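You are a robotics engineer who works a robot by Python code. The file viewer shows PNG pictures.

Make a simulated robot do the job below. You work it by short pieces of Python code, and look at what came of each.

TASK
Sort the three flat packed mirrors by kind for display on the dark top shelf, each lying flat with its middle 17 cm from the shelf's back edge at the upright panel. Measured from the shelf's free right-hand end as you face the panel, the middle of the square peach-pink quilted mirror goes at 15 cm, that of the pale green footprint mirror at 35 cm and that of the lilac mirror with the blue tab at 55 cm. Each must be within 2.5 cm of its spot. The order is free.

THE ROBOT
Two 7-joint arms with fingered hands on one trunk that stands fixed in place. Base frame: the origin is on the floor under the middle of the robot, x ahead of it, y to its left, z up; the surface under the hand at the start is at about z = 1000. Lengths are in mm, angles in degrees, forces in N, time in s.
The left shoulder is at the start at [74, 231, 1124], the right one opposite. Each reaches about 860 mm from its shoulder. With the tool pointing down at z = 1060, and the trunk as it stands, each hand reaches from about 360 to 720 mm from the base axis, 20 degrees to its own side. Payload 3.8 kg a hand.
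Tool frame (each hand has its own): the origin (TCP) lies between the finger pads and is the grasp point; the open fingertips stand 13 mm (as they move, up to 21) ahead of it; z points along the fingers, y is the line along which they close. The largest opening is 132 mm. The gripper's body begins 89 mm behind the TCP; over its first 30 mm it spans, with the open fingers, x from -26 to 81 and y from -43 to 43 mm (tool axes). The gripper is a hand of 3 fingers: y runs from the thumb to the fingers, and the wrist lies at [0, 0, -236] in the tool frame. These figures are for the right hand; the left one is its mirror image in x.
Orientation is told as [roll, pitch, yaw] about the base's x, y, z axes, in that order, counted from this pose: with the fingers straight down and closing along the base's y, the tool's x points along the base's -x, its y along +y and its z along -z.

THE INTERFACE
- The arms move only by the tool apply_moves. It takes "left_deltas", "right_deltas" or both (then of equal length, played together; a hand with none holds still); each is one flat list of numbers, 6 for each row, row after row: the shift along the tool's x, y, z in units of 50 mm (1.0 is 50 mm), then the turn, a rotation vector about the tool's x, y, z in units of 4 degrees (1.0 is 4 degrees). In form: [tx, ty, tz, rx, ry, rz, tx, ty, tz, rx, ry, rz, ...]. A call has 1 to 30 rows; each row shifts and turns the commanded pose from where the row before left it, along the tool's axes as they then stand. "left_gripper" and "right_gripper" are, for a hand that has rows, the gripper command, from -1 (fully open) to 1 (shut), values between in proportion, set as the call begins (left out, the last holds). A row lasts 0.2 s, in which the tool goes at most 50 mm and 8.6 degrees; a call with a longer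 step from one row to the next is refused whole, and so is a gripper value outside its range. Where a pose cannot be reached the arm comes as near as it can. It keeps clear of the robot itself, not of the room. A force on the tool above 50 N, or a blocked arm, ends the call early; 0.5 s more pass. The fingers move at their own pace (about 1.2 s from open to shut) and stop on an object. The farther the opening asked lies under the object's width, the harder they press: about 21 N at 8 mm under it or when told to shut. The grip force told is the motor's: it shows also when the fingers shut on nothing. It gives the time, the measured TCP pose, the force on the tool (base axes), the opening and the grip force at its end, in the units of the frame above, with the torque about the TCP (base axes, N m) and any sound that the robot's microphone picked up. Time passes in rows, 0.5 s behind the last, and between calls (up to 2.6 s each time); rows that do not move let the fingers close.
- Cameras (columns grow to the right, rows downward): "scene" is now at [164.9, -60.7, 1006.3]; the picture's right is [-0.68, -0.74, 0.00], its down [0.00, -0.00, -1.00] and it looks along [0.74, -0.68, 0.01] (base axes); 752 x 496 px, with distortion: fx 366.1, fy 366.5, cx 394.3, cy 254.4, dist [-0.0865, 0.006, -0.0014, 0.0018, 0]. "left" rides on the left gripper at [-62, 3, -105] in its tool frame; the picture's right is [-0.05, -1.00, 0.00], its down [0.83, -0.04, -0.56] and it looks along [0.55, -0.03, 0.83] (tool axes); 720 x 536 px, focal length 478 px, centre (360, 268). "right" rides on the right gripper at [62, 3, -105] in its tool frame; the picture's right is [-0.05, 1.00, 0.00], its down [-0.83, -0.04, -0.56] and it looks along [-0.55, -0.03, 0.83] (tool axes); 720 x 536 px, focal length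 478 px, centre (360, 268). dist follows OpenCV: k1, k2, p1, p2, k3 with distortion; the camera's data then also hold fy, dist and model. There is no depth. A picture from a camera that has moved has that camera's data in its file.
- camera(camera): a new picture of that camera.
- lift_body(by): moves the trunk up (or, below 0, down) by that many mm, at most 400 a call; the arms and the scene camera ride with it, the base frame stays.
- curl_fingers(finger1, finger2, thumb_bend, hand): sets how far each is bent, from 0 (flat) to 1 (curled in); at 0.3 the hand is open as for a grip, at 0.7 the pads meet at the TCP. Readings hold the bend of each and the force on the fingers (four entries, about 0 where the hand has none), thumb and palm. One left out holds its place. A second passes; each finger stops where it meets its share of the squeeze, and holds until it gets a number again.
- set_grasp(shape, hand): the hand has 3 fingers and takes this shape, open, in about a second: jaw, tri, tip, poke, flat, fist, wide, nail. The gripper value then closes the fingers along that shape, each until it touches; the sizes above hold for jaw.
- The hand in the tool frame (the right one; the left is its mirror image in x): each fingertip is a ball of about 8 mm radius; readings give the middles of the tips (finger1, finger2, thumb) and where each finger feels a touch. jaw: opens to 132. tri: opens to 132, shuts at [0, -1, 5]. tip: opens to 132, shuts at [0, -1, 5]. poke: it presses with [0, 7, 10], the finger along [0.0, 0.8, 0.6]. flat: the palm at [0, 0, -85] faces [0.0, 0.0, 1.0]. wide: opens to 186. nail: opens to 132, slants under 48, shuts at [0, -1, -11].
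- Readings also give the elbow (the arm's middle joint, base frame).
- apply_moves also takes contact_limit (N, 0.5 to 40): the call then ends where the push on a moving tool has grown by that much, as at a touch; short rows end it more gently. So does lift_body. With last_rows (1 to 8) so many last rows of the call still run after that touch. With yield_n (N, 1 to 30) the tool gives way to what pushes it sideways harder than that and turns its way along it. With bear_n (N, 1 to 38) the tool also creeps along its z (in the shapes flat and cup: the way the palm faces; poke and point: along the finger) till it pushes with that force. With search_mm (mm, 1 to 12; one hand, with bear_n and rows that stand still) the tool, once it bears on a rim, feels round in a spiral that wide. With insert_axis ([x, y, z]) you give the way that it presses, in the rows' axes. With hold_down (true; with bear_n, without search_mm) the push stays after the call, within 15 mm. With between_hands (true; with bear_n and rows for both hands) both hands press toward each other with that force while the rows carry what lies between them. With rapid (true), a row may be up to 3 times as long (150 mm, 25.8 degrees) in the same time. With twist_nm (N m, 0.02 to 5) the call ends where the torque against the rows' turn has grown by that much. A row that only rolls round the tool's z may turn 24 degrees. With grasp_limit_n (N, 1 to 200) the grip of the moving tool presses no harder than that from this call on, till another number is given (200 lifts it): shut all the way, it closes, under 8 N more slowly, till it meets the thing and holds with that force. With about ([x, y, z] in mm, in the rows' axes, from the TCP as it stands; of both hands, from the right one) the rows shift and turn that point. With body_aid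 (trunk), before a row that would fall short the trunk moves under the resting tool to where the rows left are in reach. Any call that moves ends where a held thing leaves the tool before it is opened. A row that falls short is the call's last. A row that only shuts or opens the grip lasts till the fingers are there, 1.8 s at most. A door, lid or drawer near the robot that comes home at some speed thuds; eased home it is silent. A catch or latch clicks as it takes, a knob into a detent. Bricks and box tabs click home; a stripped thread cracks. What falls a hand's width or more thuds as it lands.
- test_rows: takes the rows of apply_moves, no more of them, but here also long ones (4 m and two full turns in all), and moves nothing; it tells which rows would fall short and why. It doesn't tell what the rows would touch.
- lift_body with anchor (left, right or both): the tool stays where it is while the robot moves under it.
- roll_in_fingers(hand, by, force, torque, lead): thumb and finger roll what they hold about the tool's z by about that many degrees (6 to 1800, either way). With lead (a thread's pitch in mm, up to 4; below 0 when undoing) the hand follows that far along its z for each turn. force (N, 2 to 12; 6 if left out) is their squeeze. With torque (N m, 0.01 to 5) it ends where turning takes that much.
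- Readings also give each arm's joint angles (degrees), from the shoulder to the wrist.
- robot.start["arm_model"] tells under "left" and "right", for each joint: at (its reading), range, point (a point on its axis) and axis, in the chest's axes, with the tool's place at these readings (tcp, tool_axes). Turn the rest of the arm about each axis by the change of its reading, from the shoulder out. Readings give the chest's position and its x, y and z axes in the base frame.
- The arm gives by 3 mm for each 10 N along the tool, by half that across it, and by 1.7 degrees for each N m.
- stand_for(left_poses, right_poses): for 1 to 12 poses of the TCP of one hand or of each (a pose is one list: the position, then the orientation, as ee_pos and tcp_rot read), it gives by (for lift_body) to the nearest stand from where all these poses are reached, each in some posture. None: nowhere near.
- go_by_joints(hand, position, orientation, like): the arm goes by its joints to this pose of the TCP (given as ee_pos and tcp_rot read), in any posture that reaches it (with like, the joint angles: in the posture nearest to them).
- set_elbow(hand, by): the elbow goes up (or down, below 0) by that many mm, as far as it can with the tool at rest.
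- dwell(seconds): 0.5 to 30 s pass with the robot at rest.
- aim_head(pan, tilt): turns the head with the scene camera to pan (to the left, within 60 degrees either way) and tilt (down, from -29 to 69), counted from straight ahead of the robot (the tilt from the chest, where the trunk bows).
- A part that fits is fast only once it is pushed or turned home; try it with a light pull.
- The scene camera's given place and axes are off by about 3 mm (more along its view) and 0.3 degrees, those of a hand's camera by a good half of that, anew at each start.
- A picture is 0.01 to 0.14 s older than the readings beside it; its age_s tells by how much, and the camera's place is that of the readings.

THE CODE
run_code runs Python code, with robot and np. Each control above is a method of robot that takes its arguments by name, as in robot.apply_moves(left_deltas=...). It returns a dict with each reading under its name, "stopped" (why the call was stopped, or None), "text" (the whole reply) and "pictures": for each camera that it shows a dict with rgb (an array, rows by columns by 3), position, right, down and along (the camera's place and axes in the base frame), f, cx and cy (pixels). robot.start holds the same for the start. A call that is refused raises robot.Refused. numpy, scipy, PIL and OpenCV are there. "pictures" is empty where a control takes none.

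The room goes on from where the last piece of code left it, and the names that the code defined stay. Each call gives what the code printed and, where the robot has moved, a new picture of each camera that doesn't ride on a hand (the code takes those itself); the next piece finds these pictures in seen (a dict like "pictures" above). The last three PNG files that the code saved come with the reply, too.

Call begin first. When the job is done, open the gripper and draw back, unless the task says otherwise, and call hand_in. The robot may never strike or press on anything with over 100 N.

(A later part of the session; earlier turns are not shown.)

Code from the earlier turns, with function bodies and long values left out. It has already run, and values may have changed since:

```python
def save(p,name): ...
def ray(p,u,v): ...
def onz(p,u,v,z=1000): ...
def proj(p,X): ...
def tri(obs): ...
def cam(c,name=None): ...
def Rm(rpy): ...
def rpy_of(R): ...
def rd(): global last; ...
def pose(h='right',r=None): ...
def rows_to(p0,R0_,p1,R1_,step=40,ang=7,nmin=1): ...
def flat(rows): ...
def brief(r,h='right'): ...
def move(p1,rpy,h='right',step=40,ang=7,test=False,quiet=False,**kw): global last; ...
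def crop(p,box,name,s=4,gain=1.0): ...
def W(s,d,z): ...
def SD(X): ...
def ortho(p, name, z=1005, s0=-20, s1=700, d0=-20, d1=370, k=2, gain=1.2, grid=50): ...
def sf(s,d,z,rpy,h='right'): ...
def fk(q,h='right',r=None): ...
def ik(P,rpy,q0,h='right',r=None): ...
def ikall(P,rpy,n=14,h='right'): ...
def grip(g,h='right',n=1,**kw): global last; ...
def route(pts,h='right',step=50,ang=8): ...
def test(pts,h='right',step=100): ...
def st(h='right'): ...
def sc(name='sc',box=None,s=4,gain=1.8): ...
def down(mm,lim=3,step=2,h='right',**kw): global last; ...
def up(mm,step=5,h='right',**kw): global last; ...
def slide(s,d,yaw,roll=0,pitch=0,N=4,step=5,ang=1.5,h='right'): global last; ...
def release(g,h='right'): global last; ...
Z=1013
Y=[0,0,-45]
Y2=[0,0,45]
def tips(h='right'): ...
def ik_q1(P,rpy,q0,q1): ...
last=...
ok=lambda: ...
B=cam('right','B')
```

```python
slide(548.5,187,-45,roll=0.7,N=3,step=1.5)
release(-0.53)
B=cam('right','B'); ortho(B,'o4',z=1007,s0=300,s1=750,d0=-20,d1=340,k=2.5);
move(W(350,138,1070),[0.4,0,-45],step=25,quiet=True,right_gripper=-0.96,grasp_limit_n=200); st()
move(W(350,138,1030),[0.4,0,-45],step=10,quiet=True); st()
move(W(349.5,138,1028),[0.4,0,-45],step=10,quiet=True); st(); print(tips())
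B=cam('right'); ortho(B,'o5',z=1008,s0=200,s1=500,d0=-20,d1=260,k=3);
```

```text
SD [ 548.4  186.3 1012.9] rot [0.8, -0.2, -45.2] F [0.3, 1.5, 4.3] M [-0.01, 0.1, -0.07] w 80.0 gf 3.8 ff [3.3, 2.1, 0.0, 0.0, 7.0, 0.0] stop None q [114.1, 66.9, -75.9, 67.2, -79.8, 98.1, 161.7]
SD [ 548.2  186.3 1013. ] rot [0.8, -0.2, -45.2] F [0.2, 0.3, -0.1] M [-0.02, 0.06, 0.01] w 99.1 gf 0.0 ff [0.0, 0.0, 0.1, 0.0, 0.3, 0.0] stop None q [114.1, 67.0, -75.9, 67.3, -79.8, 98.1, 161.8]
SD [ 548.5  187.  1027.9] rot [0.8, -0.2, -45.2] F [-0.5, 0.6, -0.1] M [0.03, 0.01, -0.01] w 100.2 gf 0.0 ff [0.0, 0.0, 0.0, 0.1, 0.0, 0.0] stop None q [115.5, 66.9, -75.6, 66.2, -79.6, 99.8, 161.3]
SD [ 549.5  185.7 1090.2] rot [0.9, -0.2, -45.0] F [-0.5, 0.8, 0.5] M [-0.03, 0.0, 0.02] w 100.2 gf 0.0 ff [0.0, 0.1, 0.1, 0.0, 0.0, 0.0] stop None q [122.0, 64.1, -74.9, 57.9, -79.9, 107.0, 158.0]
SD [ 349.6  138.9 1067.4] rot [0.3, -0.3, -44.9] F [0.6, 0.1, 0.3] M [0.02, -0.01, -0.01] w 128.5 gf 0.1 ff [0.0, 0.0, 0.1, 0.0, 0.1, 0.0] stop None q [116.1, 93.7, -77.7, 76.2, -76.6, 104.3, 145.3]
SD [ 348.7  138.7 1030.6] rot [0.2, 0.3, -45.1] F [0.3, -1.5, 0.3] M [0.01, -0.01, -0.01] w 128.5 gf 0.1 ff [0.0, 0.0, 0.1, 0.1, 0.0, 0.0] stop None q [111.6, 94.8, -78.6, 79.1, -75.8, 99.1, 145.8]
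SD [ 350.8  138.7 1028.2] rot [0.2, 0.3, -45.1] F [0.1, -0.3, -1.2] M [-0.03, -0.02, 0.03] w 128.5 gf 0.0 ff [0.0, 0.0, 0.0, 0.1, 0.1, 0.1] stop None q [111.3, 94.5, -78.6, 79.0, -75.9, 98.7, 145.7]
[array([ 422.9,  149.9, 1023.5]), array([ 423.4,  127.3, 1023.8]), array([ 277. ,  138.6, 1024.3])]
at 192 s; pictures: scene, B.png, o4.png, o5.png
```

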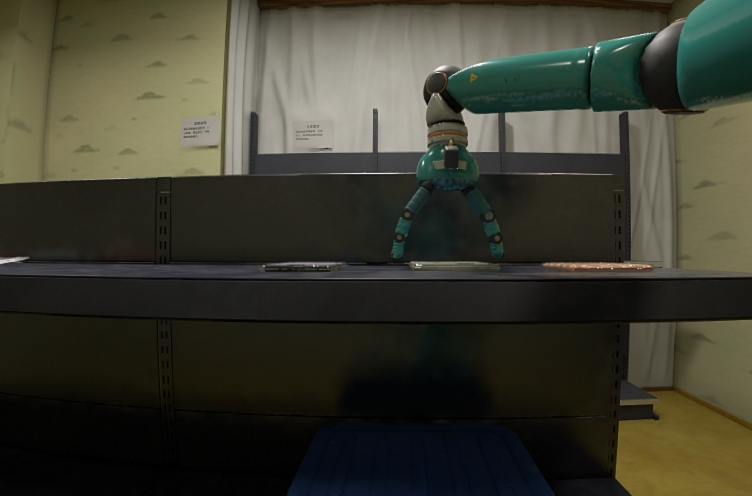

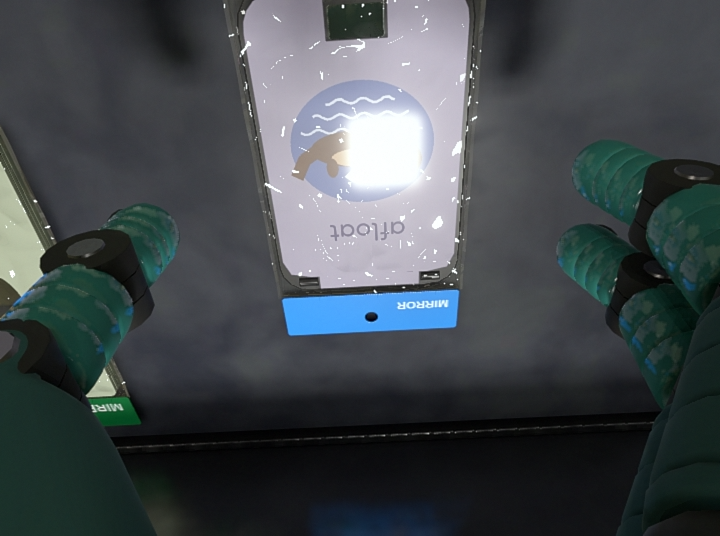

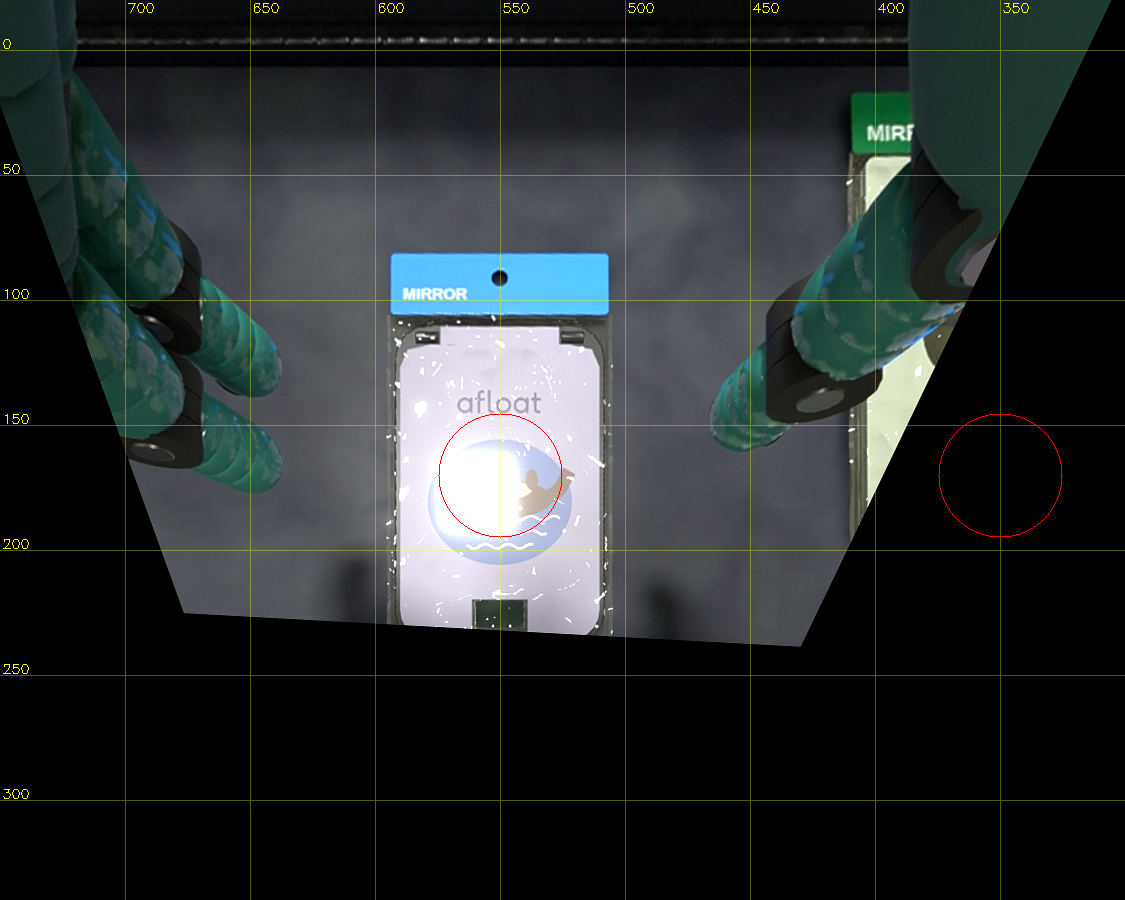

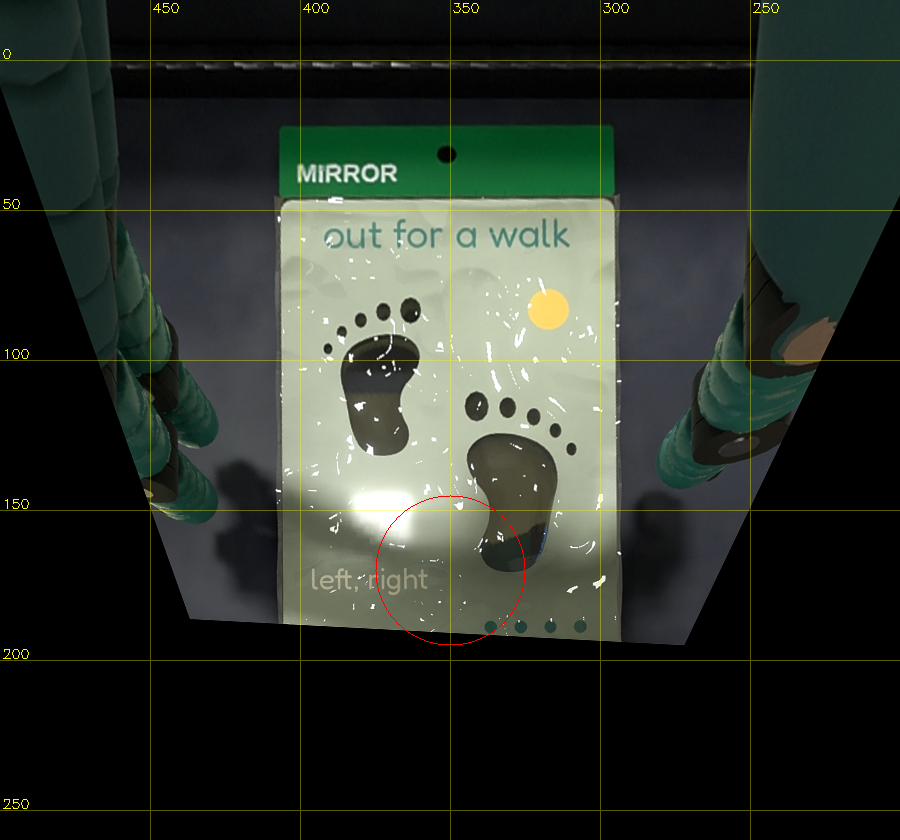

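```python
down(20,2.5,1.5); print(last.get('right_touch'),tips())
if SD(pose()[0])[2]<1016:
    last=robot.apply_moves(right_deltas=[0.]*6*8,right_gripper=-0.35,grasp_limit_n=4.5,bear_n=3); st(); print(last['right_fingertips'],last.get('right_touch'))
    if 105<last['right_width']<114:
        d0=SD(pose()[0])[1]
        slide(350,d0+52,-45,roll=0.3,N=3,step=3.5)
B=cam('right'); ortho(B,'o5',z=1008,s0=200,s1=500,d0=-20,d1=300,k=3);
```

```text
SD [ 350.1  137.7 1011.2] rot [0.2, 0.3, -45.1] F [0.1, -0.2, 1.7] M [-0.07, 0.05, -0.01] w 129.4 gf 0.1 ff [0.2, 0.1, 0.0, 0.0, 1.3, 0.0] stop stopped in row 14 (right hand): the force on the tool changed by as much as was asked; the commanded pose now lies on the row's line, as far along as the tool got q [109.3, 94.9, -78.9, 80.3, -75.8, 96.3, 146.0]
[None, None, [0.4, -74.1, 11.0]] [array([ 422.2,  149. , 1006.5]), array([ 422.7,  126.4, 1006.8]), array([ 276.3,  137.6, 1007.3])]
SD [ 351.3  137.2 1012.7] rot [0.4, 0.1, -45.0] F [0.0, 0.0, 2.6] M [0.02, -0.03, -0.01] w 106.6 gf 4.4 ff [3.3, 3.0, 0.1, 0.1, 5.0, 0.0] stop None q [109.3, 94.9, -78.9, 80.2, -75.7, 96.3, 145.8]
[[12.7, 61.3, 5.4], [-12.2, 60.6, 4.4], [0.2, -66.0, 3.1]] [[11.0, 58.0, 8.3], [-12.0, 58.2, 8.0], [-0.9, -60.2, 6.1]]
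SD [ 349.   188.8 1012.2] rot [0.5, -0.1, -45.3] F [0.3, -0.8, 2.5] M [-0.01, 0.0, 0.06] w 107.0 gf 4.7 ff [3.5, 2.6, 0.0, 0.0, 5.6, 0.0] stop None q [109.1, 100.8, -77.3, 95.1, -73.9, 94.9, 155.3]
at 200 s; pictures: scene, o5.png
```

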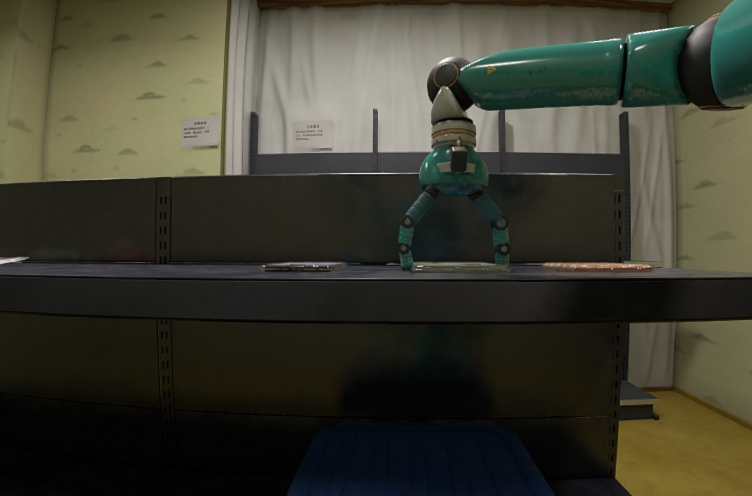

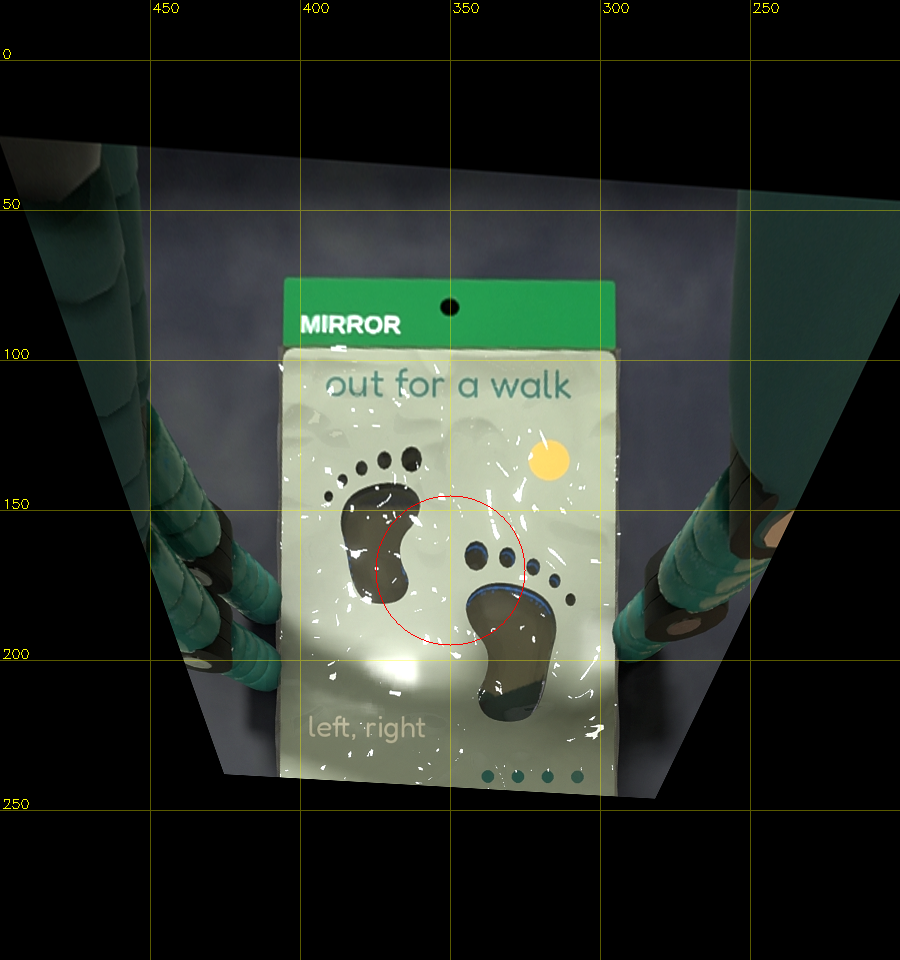

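```python
release(-0.96)
move(W(350,300,1110),[0,0,-30],step=25,quiet=True,right_gripper=-1,grasp_limit_n=200); st()
last=robot.lift_body(by=65); st()
last=robot.aim_head(pan=-44,tilt=12)
test([(W(350,330,1230),[0,0,-30])],step=25)
F1=cam('right','F1'); ortho(F1,'o5',z=1006,s0=-20,s1=700,d0=-20,d1=370,k=2);
```

```text
SD [ 348.8  189.8 1012. ] rot [0.3, -0.1, -45.2] F [0.1, -0.4, 0.1] M [-0.06, 0.05, -0.01] w 131.4 gf 0.1 ff [0.0, 0.0, 0.1, 0.0, 1.3, 0.1] stop None q [109.0, 100.7, -77.4, 95.1, -73.9, 95.1, 155.3]
SD [ 348.5  190.2 1027.4] rot [0.5, 0.0, -45.2] F [-0.2, 0.3, 1.1] M [-0.02, 0.0, 0.0] w 130.9 gf 0.0 ff [0.1, 0.0, 0.0, 0.0, 0.0, 0.0] stop None q [110.2, 100.5, -76.1, 94.0, -73.6, 97.5, 155.1]
SD [ 348.5  189.8 1087.9] rot [0.5, 0.0, -45.2] F [0.3, -0.1, 0.6] M [0.03, 0.01, 0.03] w 130.9 gf 0.2 ff [0.0, 0.0, 0.1, 0.0, 0.0, 0.0] stop None q [115.5, 97.9, -71.7, 87.8, -73.6, 107.7, 154.4]
SD [ 348.7  300.6 1109.1] rot [-0.1, -0.6, -29.9] F [0.7, -0.4, -0.3] M [0.01, -0.01, -0.02] w 131.9 gf 0.1 ff [0.0, 0.0, 0.0, 0.0, 0.1, 0.1] stop None q [118.6, 103.6, -65.4, 110.5, -63.7, 109.8, 159.5]
SD [ 352.   299.1 1170.9] rot [-0.1, 0.0, -29.7] F [0.5, -0.2, -0.8] M [-0.02, 0.02, -0.03] w 131.9 gf 0.0 ff [0.0, 0.0, 0.0, 0.0, 0.0, 0.1] stop None q [86.3, 89.1, -45.2, 101.0, -70.8, 114.4, 158.7]
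every row is in reach
right fingertips at the last pose, as now bent (base frame): [[390.0, -284.0, 1224.0], [411.0, -297.0, 1224.0], [326.0, -419.0, 1225.0]]
at 208 s; pictures: scene, F1.png, o5.png
```

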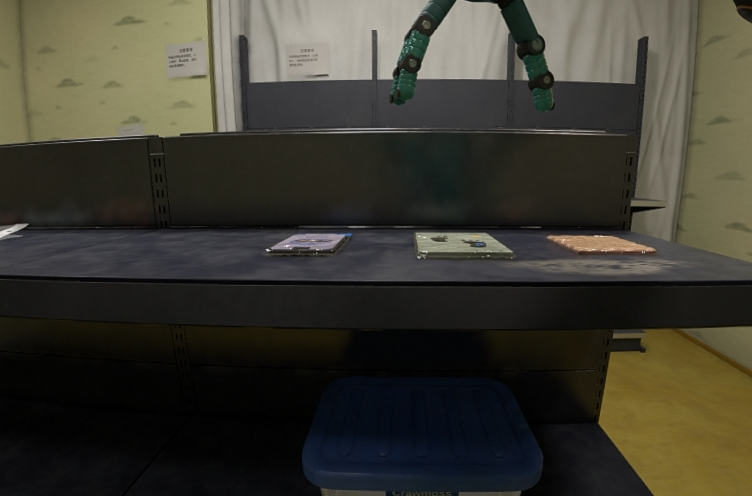

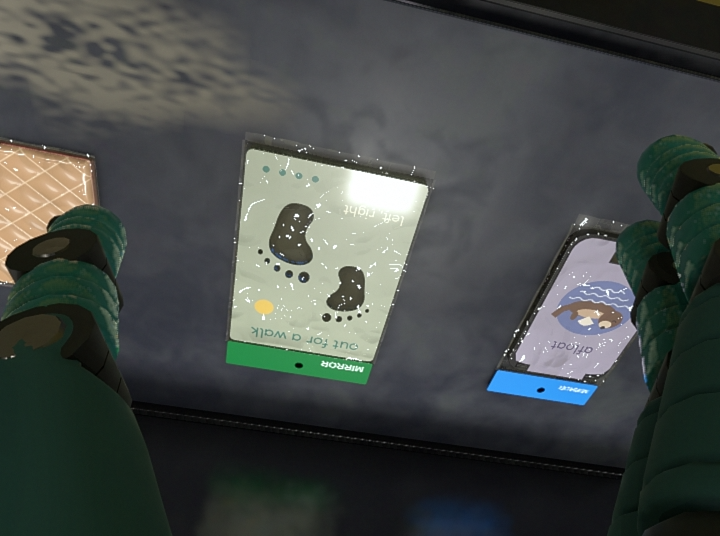

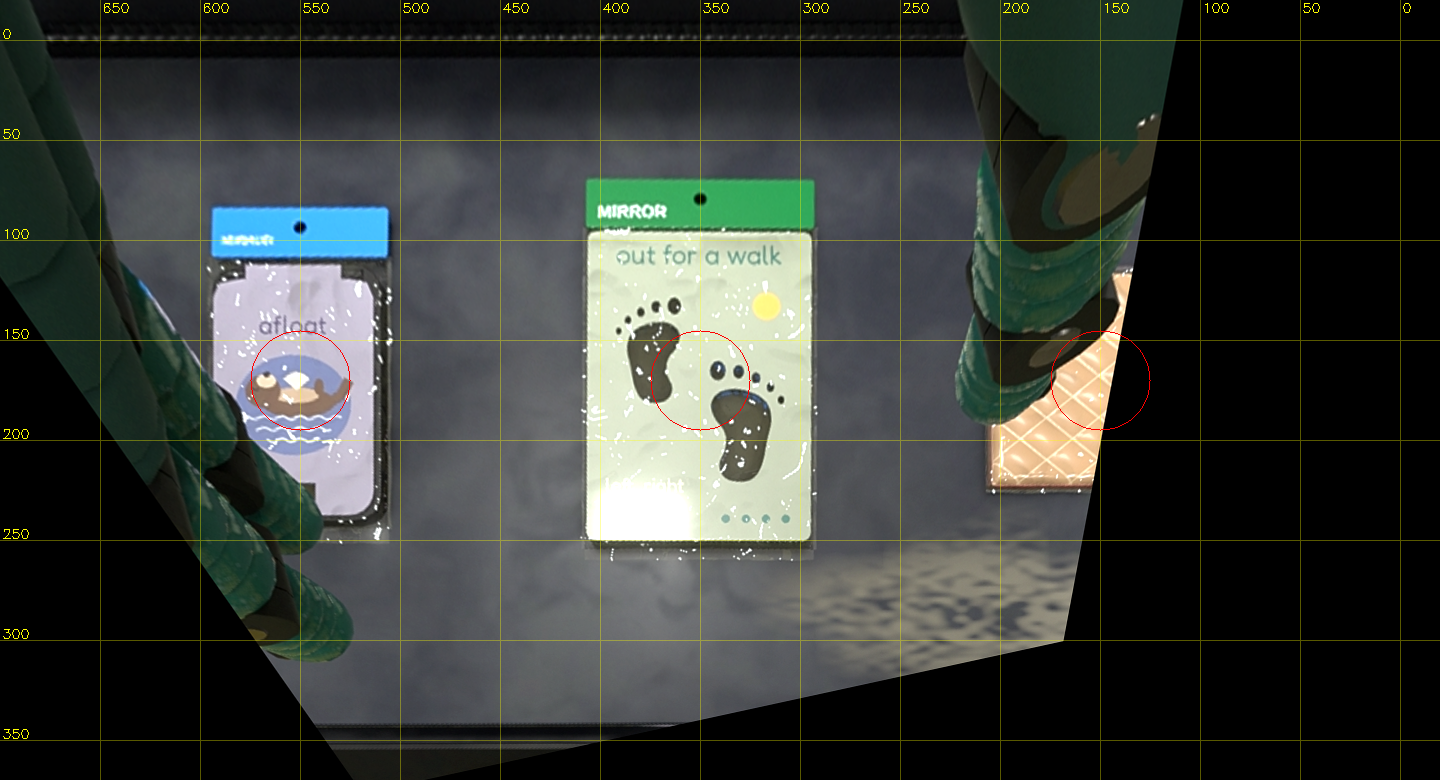

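```python
test([(W(230,340,1240),[0,0,-45])],step=25)
move(W(230,340,1240),[0,0,-45],step=25,quiet=True); st()
F2=cam('right','F2'); ortho(F2,'o5',z=1006,s0=-40,s1=680,d0=-20,d1=370,k=2); ortho(F2,'o4',z=1000,s0=-40,s1=680,d0=-20,d1=370,k=2,gain=1.8);
```

```text
right hand would fall short: row 6 (row 6: joint 1, 6 at its end (1 is at the shoulder); short by 25.0 mm and 3.0 degrees; another posture of the arm reaches the last pose; with body_aid the robot looks for a place from which the rows are in reach)
right fingertips at the last pose, as now bent (base frame): [[315.0, -371.0, 1235.0], [332.0, -388.0, 1235.0], [218.0, -485.0, 1236.0]]
SD [ 251.2  331.8 1228. ] rot [-0.1, 0.0, -42.6] F [-1.0, -0.4, 0.2] M [0.0, 0.01, 0.01] w 131.9 gf 0.1 ff [0.1, 0.0, 0.0, 0.1, 0.0, 0.0] stop None q [147.0, 107.2, -106.4, 106.9, -61.5, 114.9, 163.2]
at 211 s; pictures: scene, F2.png, o5.png, o4.png
```

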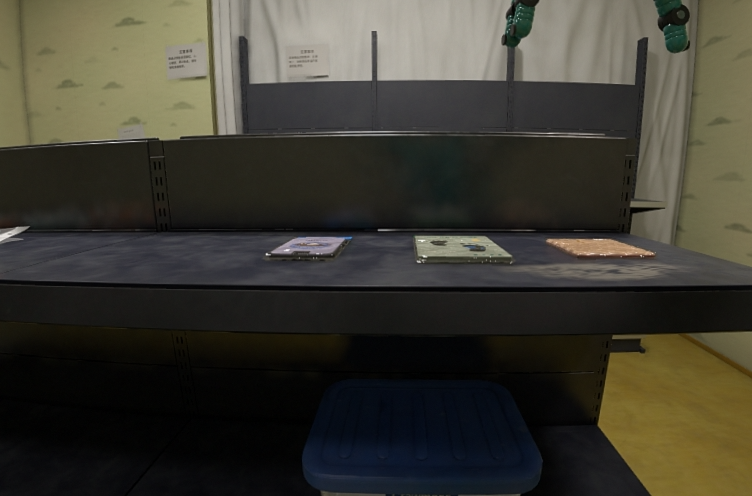

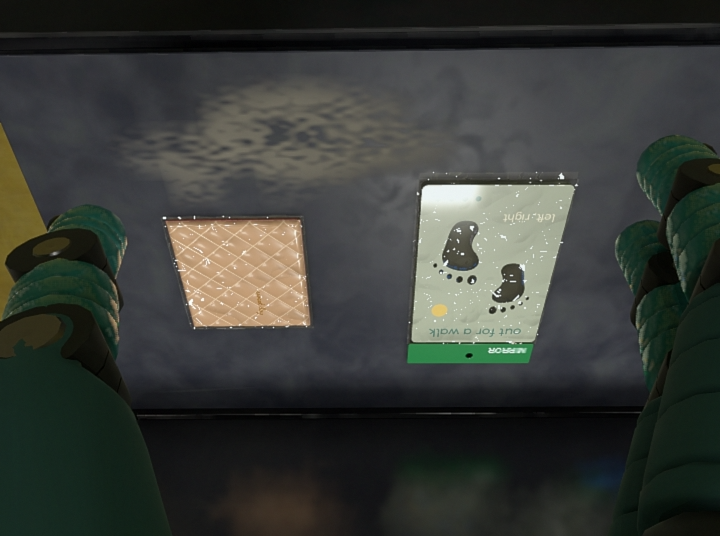

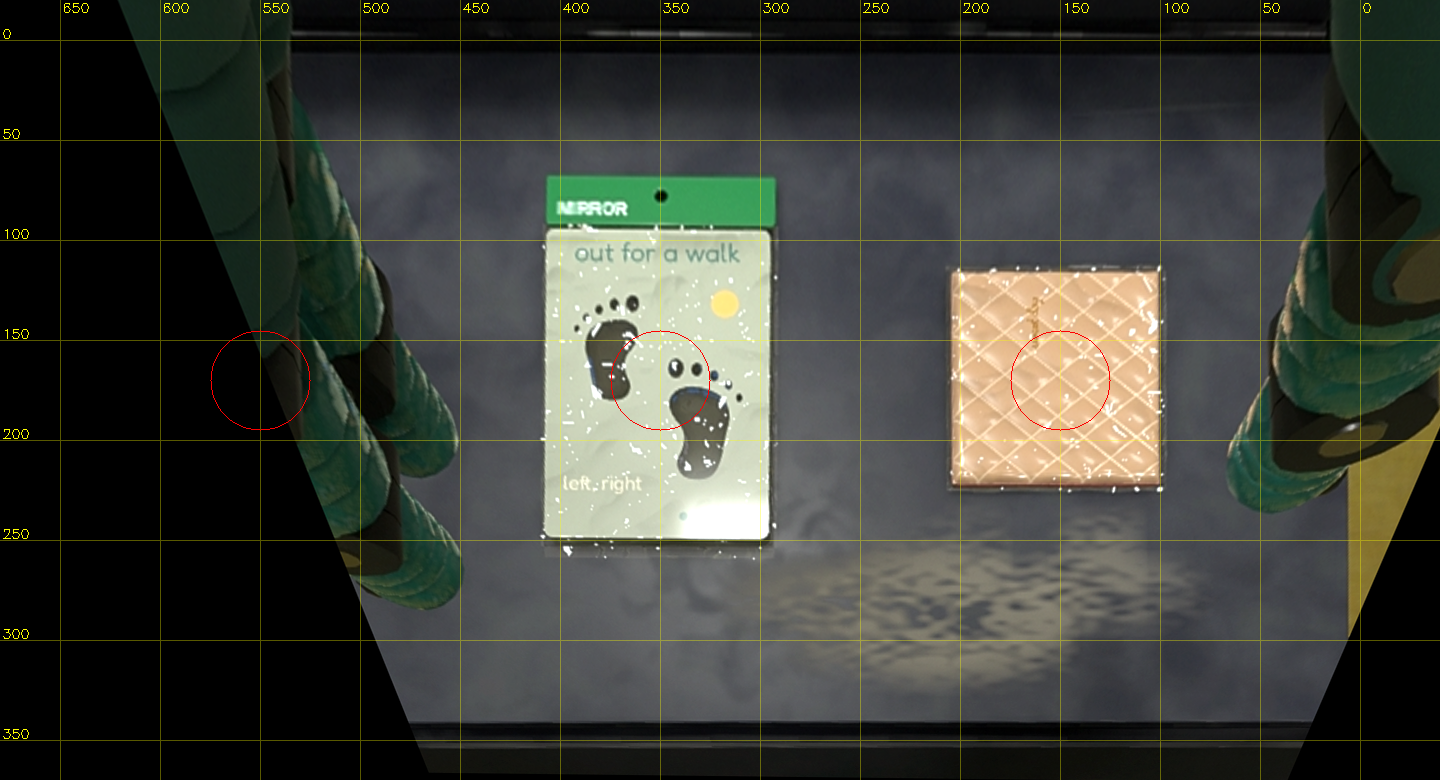

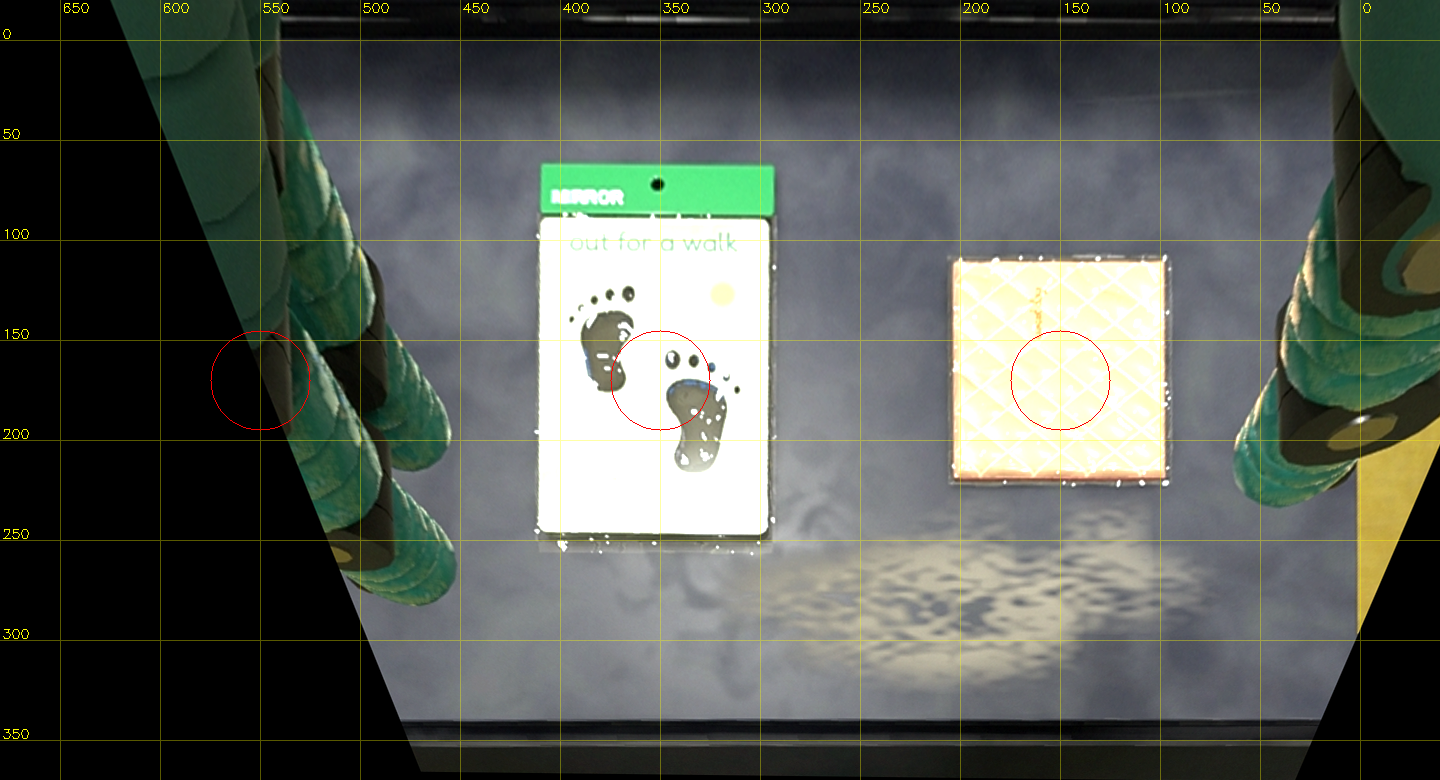

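Request:
hand_in()

```text
Handed in.
```

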